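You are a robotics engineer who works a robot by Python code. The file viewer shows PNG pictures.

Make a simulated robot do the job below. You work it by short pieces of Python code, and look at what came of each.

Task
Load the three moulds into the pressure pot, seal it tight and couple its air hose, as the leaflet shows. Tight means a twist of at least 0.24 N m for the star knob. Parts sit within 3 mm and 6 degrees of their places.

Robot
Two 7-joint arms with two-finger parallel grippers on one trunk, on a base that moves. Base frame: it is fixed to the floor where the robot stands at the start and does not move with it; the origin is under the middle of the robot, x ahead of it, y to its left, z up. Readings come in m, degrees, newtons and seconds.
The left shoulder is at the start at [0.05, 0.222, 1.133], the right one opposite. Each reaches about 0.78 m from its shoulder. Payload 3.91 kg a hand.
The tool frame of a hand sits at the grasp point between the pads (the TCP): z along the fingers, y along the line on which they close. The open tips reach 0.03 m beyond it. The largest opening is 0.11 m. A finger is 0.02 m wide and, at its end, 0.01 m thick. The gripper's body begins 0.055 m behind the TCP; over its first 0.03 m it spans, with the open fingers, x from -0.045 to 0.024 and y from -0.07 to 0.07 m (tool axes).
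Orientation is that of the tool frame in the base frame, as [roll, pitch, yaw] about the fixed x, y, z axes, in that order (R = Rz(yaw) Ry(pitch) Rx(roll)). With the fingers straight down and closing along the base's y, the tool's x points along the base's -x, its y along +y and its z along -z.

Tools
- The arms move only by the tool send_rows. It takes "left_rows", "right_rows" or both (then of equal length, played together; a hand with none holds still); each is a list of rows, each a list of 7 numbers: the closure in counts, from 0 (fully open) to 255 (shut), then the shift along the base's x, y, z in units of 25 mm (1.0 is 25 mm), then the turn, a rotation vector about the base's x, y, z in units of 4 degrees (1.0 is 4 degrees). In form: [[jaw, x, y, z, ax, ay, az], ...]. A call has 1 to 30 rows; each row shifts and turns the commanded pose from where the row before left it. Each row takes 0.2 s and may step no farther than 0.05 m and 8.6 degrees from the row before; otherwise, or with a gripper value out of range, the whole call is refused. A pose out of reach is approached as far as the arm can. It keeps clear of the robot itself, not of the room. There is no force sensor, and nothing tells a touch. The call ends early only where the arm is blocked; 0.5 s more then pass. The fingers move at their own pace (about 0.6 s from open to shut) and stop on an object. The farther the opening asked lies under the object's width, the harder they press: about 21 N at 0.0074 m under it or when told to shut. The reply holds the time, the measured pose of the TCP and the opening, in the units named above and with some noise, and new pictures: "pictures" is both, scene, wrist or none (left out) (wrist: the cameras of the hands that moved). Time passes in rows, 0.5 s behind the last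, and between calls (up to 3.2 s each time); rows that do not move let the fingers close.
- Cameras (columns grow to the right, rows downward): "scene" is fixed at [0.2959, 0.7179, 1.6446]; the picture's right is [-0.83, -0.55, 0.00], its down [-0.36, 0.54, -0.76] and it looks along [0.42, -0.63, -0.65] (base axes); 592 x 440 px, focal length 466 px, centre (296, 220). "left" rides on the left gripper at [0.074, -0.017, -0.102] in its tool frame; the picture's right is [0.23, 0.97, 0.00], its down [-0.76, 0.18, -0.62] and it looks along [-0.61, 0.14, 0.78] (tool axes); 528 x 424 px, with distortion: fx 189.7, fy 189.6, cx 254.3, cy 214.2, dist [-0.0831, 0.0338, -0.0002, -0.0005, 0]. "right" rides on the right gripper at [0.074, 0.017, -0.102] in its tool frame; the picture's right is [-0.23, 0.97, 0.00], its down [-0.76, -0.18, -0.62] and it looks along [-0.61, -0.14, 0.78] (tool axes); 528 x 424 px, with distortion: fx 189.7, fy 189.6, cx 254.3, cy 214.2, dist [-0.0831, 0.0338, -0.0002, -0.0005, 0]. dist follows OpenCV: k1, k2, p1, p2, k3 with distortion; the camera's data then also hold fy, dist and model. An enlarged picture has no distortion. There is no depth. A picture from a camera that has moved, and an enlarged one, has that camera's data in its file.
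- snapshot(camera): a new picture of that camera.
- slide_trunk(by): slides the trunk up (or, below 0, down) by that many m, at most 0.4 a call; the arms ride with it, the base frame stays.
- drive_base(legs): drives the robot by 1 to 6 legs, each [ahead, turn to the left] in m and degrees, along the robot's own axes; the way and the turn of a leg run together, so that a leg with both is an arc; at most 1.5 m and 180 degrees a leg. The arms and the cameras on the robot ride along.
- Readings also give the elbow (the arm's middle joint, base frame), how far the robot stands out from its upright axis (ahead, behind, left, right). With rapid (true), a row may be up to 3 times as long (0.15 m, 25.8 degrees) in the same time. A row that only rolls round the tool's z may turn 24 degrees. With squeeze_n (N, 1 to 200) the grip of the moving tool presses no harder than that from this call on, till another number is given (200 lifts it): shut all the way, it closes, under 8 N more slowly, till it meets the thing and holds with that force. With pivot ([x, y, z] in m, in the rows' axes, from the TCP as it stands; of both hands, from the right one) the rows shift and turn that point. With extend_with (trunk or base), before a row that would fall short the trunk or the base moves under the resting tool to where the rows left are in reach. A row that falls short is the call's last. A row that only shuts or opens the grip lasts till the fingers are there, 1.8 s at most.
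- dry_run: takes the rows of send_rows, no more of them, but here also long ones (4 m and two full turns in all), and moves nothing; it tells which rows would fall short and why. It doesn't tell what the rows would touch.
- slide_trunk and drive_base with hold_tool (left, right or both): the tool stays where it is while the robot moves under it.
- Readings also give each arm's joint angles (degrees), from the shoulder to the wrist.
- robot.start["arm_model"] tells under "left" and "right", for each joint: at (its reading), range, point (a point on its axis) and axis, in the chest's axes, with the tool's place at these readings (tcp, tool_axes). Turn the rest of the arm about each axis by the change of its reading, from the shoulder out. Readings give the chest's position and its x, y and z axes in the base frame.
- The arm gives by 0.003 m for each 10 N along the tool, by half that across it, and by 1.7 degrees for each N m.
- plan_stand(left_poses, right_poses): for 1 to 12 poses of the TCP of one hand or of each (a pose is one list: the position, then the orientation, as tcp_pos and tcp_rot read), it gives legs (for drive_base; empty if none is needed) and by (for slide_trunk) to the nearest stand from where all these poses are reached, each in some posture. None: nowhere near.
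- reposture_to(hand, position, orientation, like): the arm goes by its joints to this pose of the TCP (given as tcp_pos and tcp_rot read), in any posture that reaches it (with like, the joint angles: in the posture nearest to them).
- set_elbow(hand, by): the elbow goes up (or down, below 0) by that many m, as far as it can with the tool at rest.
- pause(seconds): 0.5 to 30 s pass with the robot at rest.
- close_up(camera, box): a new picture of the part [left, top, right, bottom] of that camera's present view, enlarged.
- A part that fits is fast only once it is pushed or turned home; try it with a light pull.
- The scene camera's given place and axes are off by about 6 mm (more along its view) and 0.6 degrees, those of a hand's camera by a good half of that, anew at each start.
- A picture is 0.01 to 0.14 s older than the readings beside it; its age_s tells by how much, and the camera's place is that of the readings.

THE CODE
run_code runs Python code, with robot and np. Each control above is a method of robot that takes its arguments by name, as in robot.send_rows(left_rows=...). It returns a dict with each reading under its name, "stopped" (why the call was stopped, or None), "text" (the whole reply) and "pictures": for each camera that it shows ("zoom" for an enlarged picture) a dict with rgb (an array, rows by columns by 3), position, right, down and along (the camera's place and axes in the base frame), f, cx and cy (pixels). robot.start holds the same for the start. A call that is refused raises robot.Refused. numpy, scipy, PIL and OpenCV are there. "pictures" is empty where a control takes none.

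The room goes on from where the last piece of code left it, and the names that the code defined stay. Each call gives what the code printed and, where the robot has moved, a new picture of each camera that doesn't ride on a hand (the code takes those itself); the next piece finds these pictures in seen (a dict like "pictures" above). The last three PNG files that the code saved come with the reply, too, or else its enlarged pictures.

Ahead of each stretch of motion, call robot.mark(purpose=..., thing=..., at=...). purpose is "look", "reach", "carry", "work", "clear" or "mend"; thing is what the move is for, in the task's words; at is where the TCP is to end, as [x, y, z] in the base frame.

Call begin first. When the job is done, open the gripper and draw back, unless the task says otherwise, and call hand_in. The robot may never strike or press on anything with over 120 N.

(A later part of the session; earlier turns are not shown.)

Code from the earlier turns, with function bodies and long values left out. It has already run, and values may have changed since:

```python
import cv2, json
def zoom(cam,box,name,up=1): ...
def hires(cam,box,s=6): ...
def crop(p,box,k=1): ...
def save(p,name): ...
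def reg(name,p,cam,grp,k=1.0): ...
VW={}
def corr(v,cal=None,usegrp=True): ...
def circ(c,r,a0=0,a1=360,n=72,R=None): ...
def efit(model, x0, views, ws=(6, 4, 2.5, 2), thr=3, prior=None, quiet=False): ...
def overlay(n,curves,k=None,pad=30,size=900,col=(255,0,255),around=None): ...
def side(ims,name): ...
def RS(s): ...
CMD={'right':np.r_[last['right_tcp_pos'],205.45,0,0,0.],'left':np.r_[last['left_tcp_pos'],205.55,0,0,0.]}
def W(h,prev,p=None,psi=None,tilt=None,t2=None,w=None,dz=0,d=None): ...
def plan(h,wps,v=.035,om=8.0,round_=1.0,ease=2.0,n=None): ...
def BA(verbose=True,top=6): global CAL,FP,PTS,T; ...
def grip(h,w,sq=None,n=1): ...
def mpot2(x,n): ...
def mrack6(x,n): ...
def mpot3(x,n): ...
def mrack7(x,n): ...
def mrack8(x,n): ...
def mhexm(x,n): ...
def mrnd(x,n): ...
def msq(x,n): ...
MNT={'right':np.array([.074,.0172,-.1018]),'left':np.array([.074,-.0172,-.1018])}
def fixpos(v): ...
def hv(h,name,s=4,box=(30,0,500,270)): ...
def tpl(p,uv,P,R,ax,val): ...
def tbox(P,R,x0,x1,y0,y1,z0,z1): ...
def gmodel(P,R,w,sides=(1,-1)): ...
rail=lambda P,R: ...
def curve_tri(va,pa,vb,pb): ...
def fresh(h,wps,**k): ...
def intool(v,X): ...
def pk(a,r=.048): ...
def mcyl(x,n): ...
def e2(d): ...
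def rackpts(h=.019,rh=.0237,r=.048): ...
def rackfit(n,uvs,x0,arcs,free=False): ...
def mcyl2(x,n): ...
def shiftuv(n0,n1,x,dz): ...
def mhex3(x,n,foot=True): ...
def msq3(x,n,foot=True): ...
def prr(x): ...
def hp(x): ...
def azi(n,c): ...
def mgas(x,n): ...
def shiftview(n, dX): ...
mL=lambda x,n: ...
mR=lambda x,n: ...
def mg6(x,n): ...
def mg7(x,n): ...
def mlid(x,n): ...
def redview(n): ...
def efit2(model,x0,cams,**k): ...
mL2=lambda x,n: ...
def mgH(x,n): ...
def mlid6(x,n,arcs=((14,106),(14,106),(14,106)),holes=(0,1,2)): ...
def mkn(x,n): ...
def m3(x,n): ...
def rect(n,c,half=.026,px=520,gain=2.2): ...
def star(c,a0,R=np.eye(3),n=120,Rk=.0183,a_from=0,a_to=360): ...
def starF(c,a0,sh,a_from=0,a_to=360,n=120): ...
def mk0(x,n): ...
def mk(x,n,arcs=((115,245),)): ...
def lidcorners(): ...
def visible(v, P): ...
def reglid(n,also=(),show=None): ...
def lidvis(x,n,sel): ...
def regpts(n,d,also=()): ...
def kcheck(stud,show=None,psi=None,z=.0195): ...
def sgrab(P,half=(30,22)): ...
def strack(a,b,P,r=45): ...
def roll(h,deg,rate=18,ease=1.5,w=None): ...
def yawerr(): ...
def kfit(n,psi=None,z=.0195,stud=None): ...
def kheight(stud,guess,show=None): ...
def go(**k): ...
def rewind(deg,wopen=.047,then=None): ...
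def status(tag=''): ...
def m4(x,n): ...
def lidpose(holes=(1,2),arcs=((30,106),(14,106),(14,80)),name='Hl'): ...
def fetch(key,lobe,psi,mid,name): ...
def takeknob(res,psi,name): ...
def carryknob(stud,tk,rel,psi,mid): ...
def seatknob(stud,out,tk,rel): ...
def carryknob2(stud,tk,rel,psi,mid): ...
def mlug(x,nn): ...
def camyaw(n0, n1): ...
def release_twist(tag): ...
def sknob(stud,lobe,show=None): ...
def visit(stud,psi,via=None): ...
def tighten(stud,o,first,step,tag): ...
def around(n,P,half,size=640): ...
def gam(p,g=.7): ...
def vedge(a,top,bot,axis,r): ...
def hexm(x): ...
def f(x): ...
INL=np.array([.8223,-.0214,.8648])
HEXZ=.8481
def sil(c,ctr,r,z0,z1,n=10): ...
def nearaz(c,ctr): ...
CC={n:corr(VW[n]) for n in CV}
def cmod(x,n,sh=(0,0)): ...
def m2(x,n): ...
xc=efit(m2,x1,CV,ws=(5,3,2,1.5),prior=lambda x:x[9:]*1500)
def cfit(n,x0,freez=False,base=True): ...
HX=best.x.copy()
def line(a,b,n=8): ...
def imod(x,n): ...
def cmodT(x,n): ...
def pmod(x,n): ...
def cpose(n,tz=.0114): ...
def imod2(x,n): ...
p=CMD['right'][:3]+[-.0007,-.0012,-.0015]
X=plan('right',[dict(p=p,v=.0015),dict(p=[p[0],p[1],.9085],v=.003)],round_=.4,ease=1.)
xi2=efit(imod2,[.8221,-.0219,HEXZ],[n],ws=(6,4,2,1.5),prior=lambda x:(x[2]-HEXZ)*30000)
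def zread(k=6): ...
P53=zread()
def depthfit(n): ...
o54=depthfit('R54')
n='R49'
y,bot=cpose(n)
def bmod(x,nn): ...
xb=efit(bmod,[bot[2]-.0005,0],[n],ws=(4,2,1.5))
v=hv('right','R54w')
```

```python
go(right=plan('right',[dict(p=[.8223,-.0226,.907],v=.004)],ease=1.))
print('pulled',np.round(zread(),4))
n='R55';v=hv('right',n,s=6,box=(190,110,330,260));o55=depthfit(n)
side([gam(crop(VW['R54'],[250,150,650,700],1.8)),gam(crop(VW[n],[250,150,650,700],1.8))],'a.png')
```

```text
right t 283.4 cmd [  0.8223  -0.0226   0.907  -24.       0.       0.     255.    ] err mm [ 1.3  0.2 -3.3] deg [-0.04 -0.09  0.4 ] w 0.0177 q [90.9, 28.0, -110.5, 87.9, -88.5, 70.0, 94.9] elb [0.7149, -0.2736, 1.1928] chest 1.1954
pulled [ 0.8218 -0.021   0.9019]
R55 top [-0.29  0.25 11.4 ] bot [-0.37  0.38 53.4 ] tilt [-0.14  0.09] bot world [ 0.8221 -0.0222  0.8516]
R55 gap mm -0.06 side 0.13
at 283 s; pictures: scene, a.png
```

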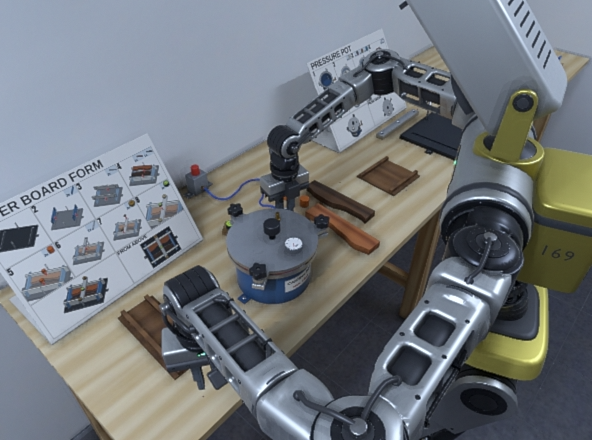

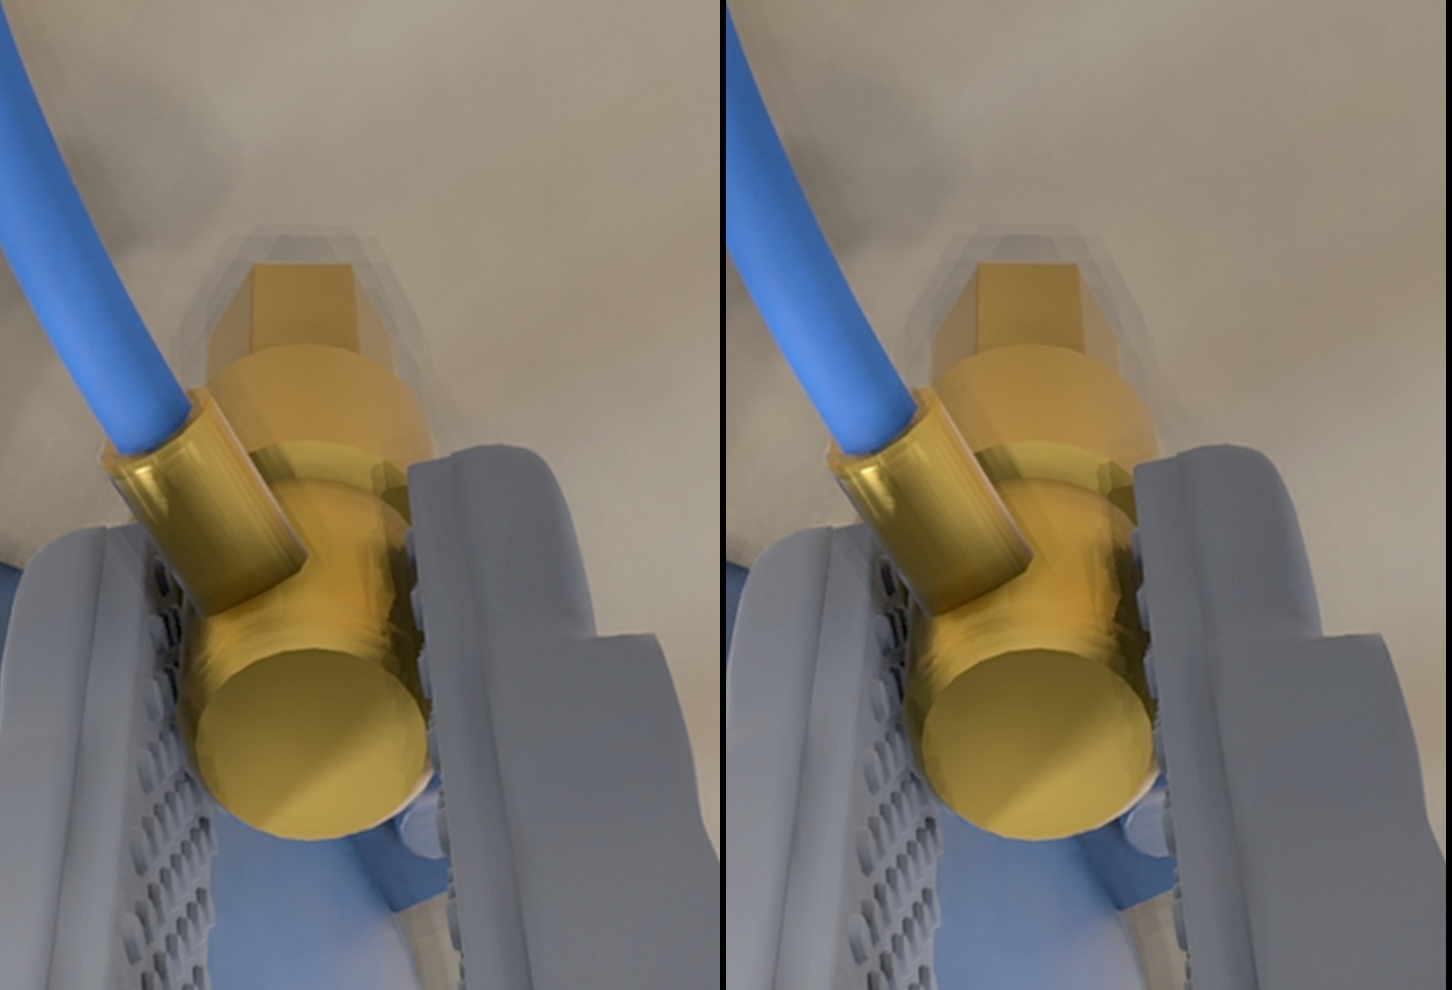

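```python
robot.mark(purpose='clear',thing='air hose coupler',at=[.77,-.13,1.01])
a=CMD['right'].copy();b=W('right',a,p=[.8223,-.0226,.9035]);c=W('right',b,w=.028)
go(right=np.array([a,b,c,c]))
X=plan('right',[dict(dz=.045,v=.018),dict(p=[.815,-.04,.985],w=.04),dict(p=[.77,-.13,1.01],w=.085)],round_=.7)
XL=plan('left',[dict(w=.085)],n=len(X)-1)
print(np.round(X[:,[0,1,2,6]],3))
go(right=X,left=XL)
v=hv('right','R56');save(gam(v),'a.png')
reg('HF',hires('scene',[150,150,400,310],6),'scene','HF');save(VW['HF'],'b.png')
```

```text
right t 284.3 cmd [  0.8223  -0.0226   0.9035 -24.       0.       0.     190.2087] err mm [0.2 0.3 0.4] deg [-0.04 -0.09  0.5 ] w 0.0275 q [90.9, 27.9, -110.4, 87.6, -88.4, 70.2, 94.7] elb [0.716, -0.2719, 1.1925] chest 1.1943
[[  0.822  -0.023   0.904 190.209]
 [  0.822  -0.023   0.908 190.209]
 [  0.822  -0.023   0.921 190.209]
 [  0.822  -0.023   0.938 189.877]
 [  0.82   -0.028   0.96  180.879]
 [  0.812  -0.045   0.983 156.965]
 [  0.799  -0.072   0.994 124.953]
 [  0.784  -0.101   1.002  91.637]
 [  0.774  -0.123   1.008  66.643]
 [  0.77   -0.13    1.01   58.312]]
right t 286.8 cmd [  0.77    -0.13     1.01   -24.       0.       0.      58.3122] err mm [-1.2  1.4 -0.8] deg [-0.13 -0.05  0.8 ] w 0.0846 q [106.1, 52.9, -109.4, 113.9, -83.8, 80.4, 93.8] elb [0.6551, -0.388, 1.2468] chest 1.198
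left t 286.8 cmd [  0.6322   0.4565   0.978  136.6      0.       0.      58.3122] err mm [-0.7  0.6  1.3] deg [-0.08  0.21  0.  ] w 0.0847 q [90.0, 78.2, -95.4, 107.7, 88.5, -85.0, -25.7] elb [0.3512, 0.5269, 1.1956] chest 1.198
at 287 s; pictures: scene, a.png, b.png
```

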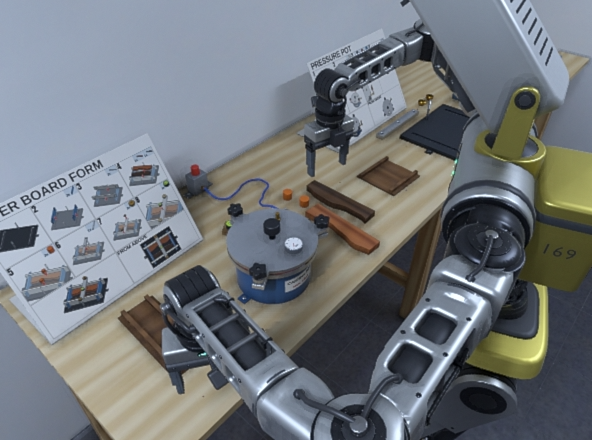

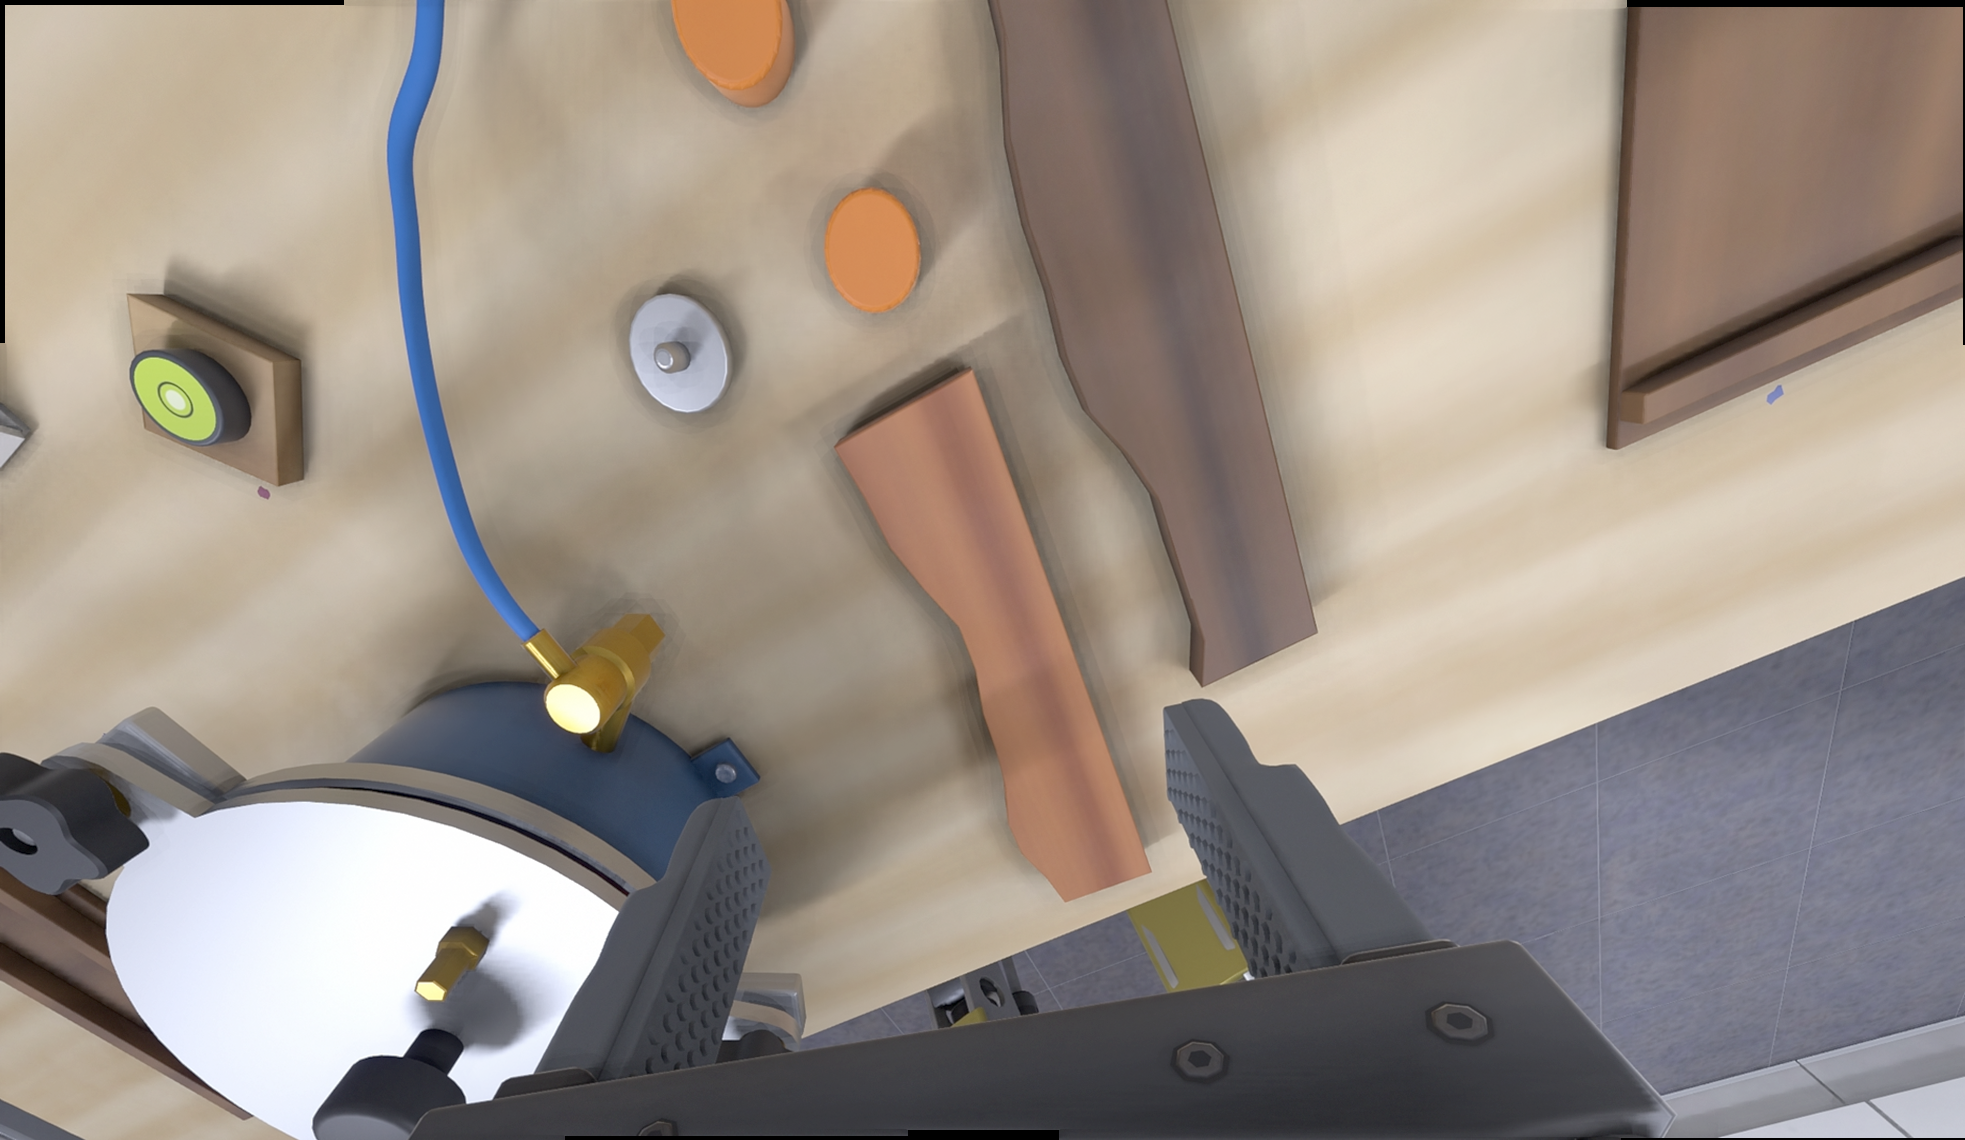

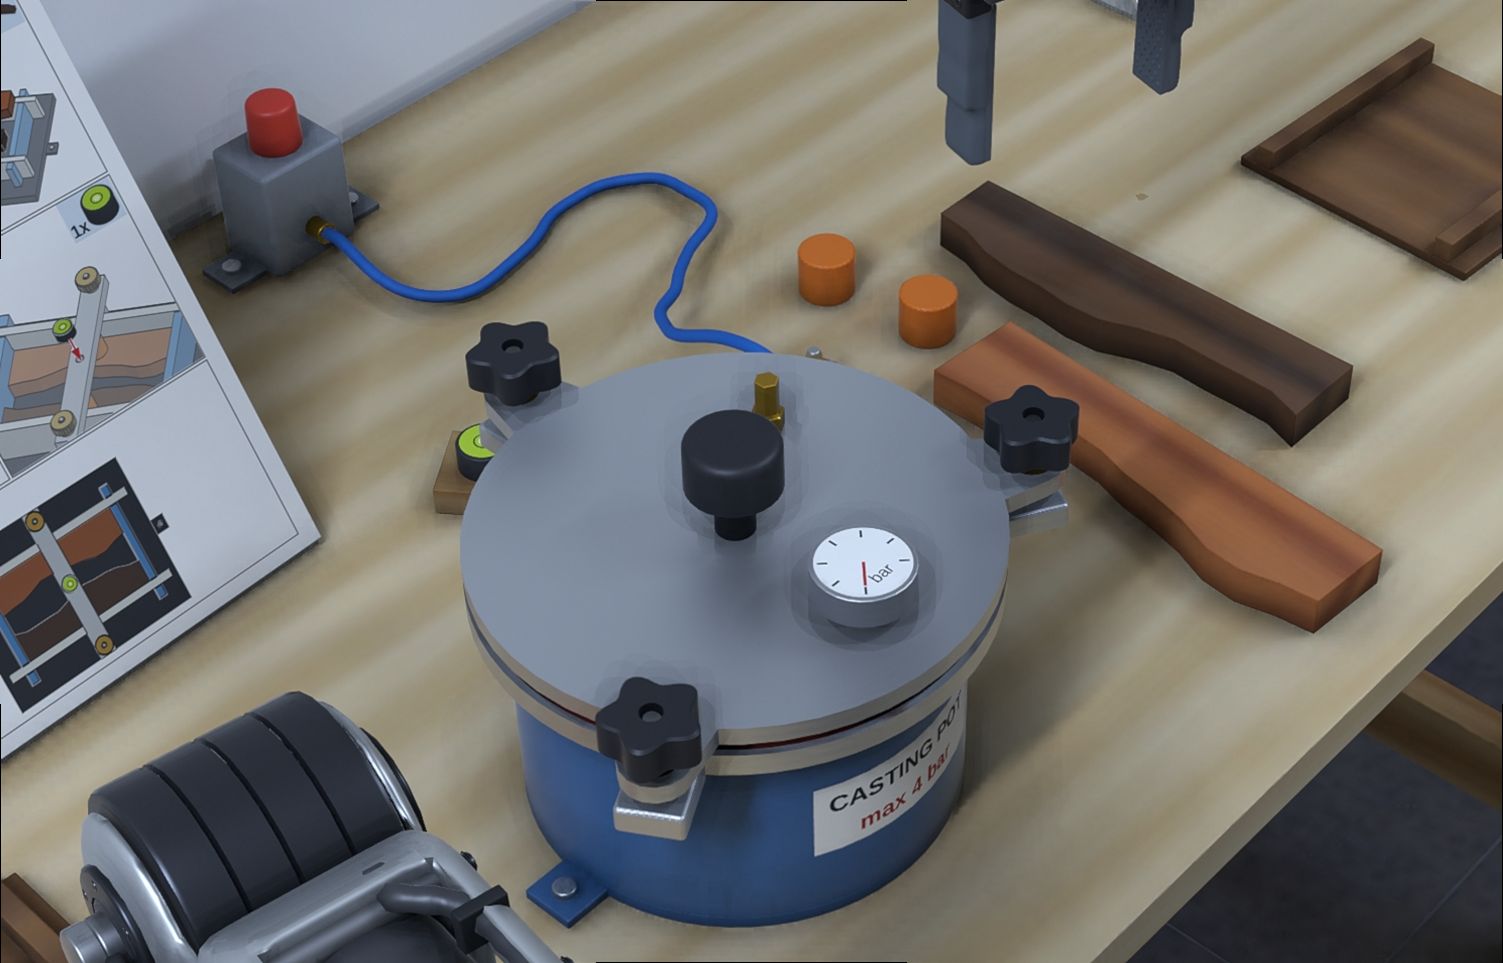

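```python
n='R56z';v=hv('right',n,s=6,box=(120,110,260,230));CC[n]=corr(v)
def fm(x,nn):
    c=CC[nn];az=nearaz(c,x[:2]);zt=HEXZ+x[2]+.042
    y=HX.copy();y[:2]=x[:2];T,B=hexm(y);A=(y[5]+60*np.arange(6)-az+180)%360-180;o=np.argsort(A)
    u=np.array([np.cos(np.radians(x[3])),np.sin(np.radians(x[3])),0]);b0=np.array([x[0],x[1],zt-.0101])
    w=np.cross(u,b0-c['position']);w/=np.linalg.norm(w)
    return [circ([x[0],x[1],zt],xc[3],n=40),circ([x[0],x[1],zt-.042],xc[6],az-70,az+70,20),line(B[o[2]],B[o[3]]),line(B[o[1]],B[o[2]]),line(B[o[3]],B[o[4]])]+[line(b0+u*.011+s*w*.004,b0+u*.023+s*w*.004) for s in(1,-1)]+sil(c,x[:2],xc[6],zt-.040,zt-.026)
xf=efit(fm,[INL[0],INL[1],0,-8],[n],ws=(12,8,4,2,1.5))
print('gap mm',xf[2]*1e3,'barb az',xf[3])
save(gam(overlay(n,fm(xf,n),size=900,pad=60)),'a.png')
S0=VW['H0s'];print(S0['rgb'].shape)
now=robot.snapshot(camera='scene')['pictures']['scene']['rgb'];st=robot.start['pictures']['scene']['rgb']
side([cv2.resize(st,None,fx=1.6,fy=1.6,interpolation=cv2.INTER_CUBIC),cv2.resize(now,None,fx=1.6,fy=1.6,interpolation=cv2.INTER_CUBIC)],'b.png')
```

```text
fit [ 0.822  -0.0225  0.0007 -9.7426] med 0.6 n 113
gap mm 0.6833957770258963 barb az -9.742586705008073
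(1046, 1370, 3)
at 287 s; pictures: a.png, b.png
```

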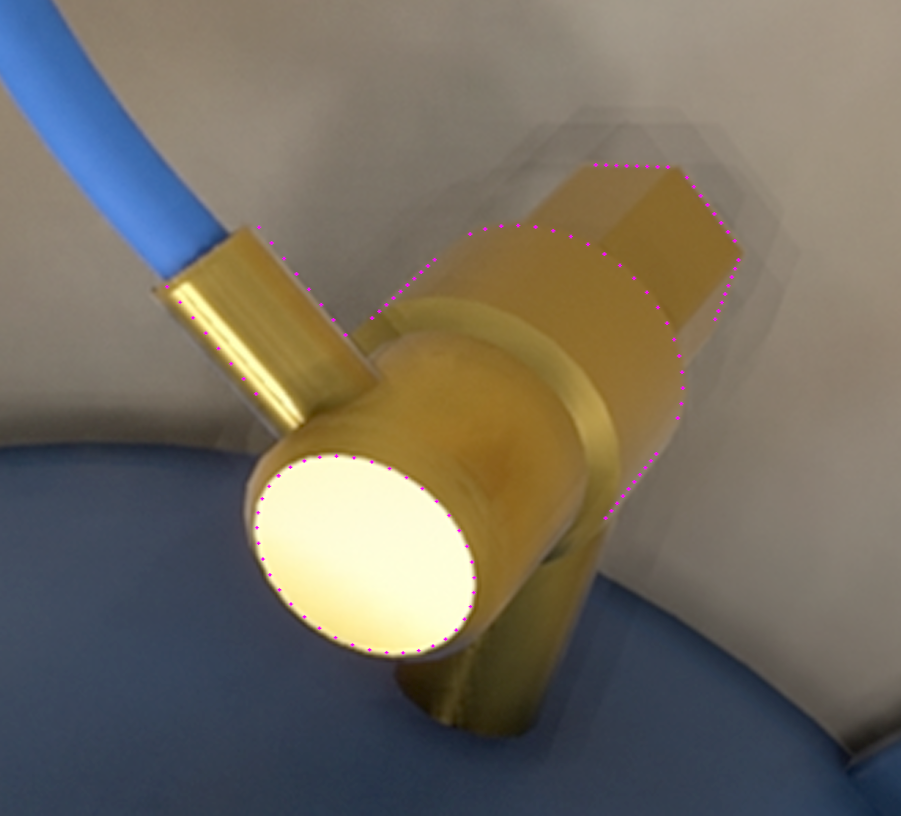

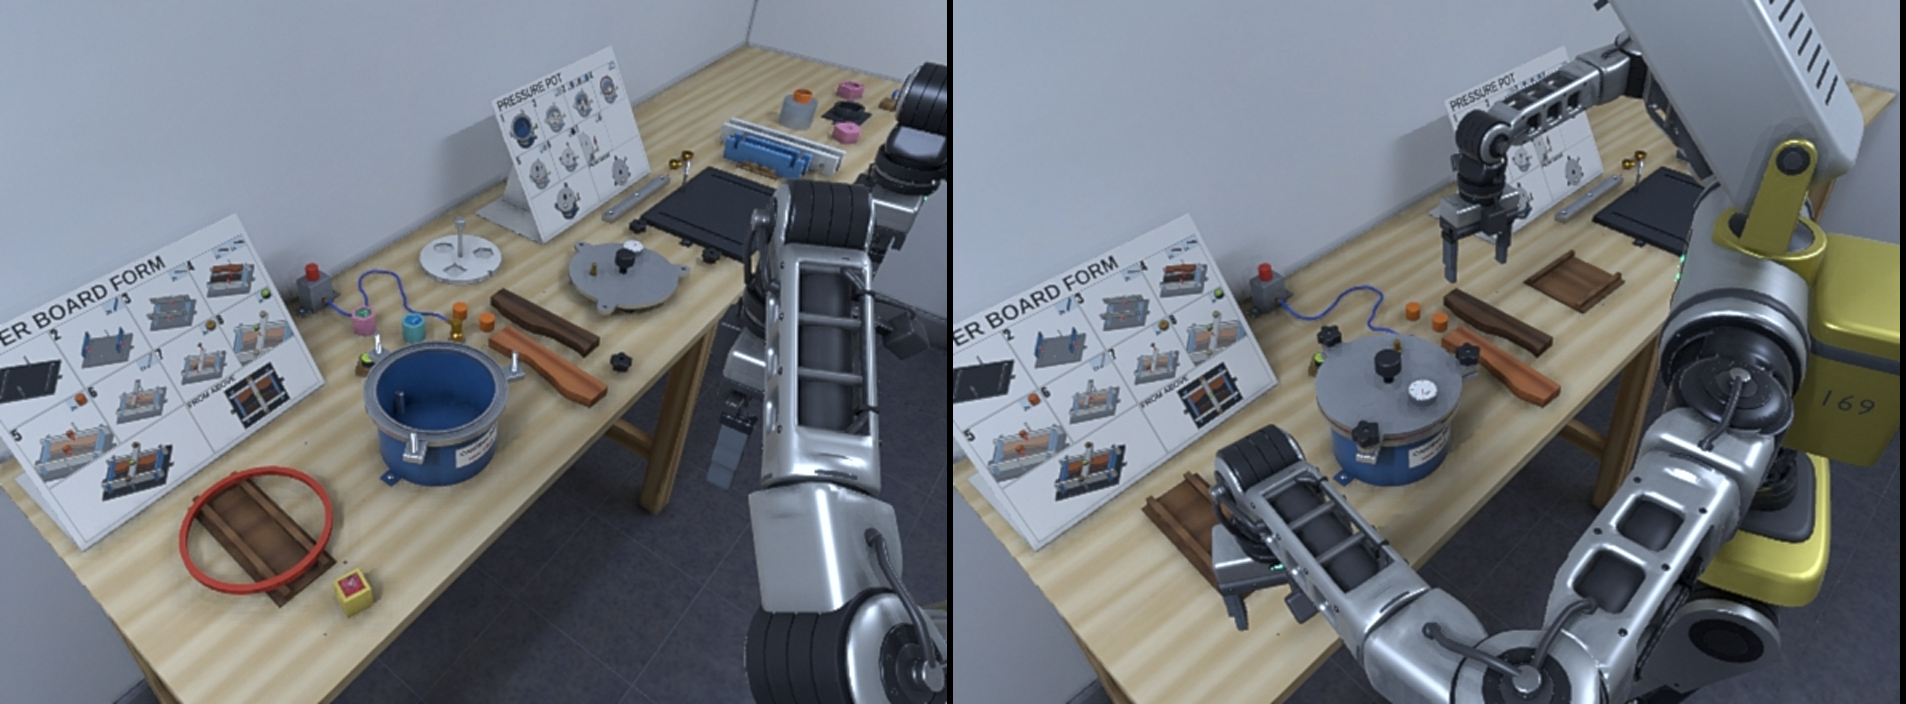

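```python
H=lidpose(holes=());save(H,'a.png')
zoom('scene',[340,62,410,122],'leafA.png',2);
```

```text
lid dz mm -0.07 tilt [0.   0.01]
at 287 s; pictures: a.png, leafA.png
```

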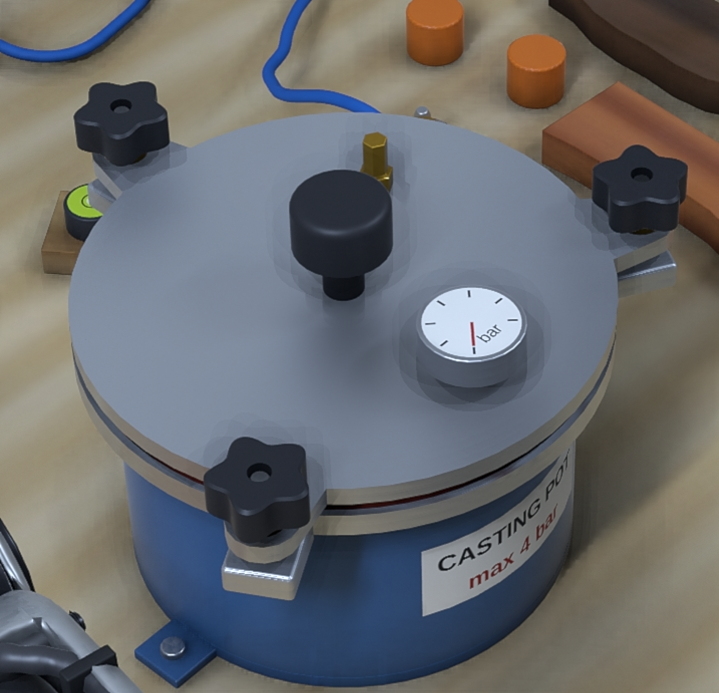

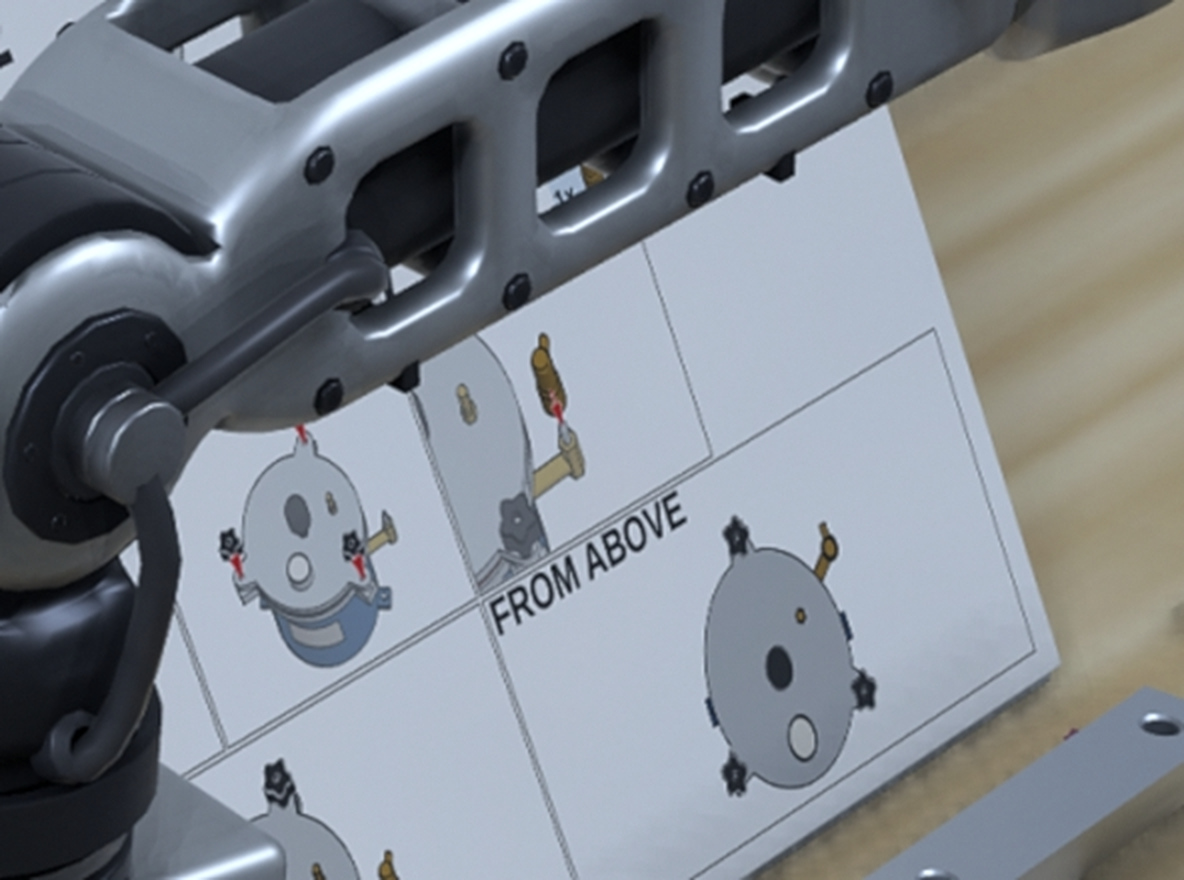

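Request:
hand_in()

```text
Handed in.
```

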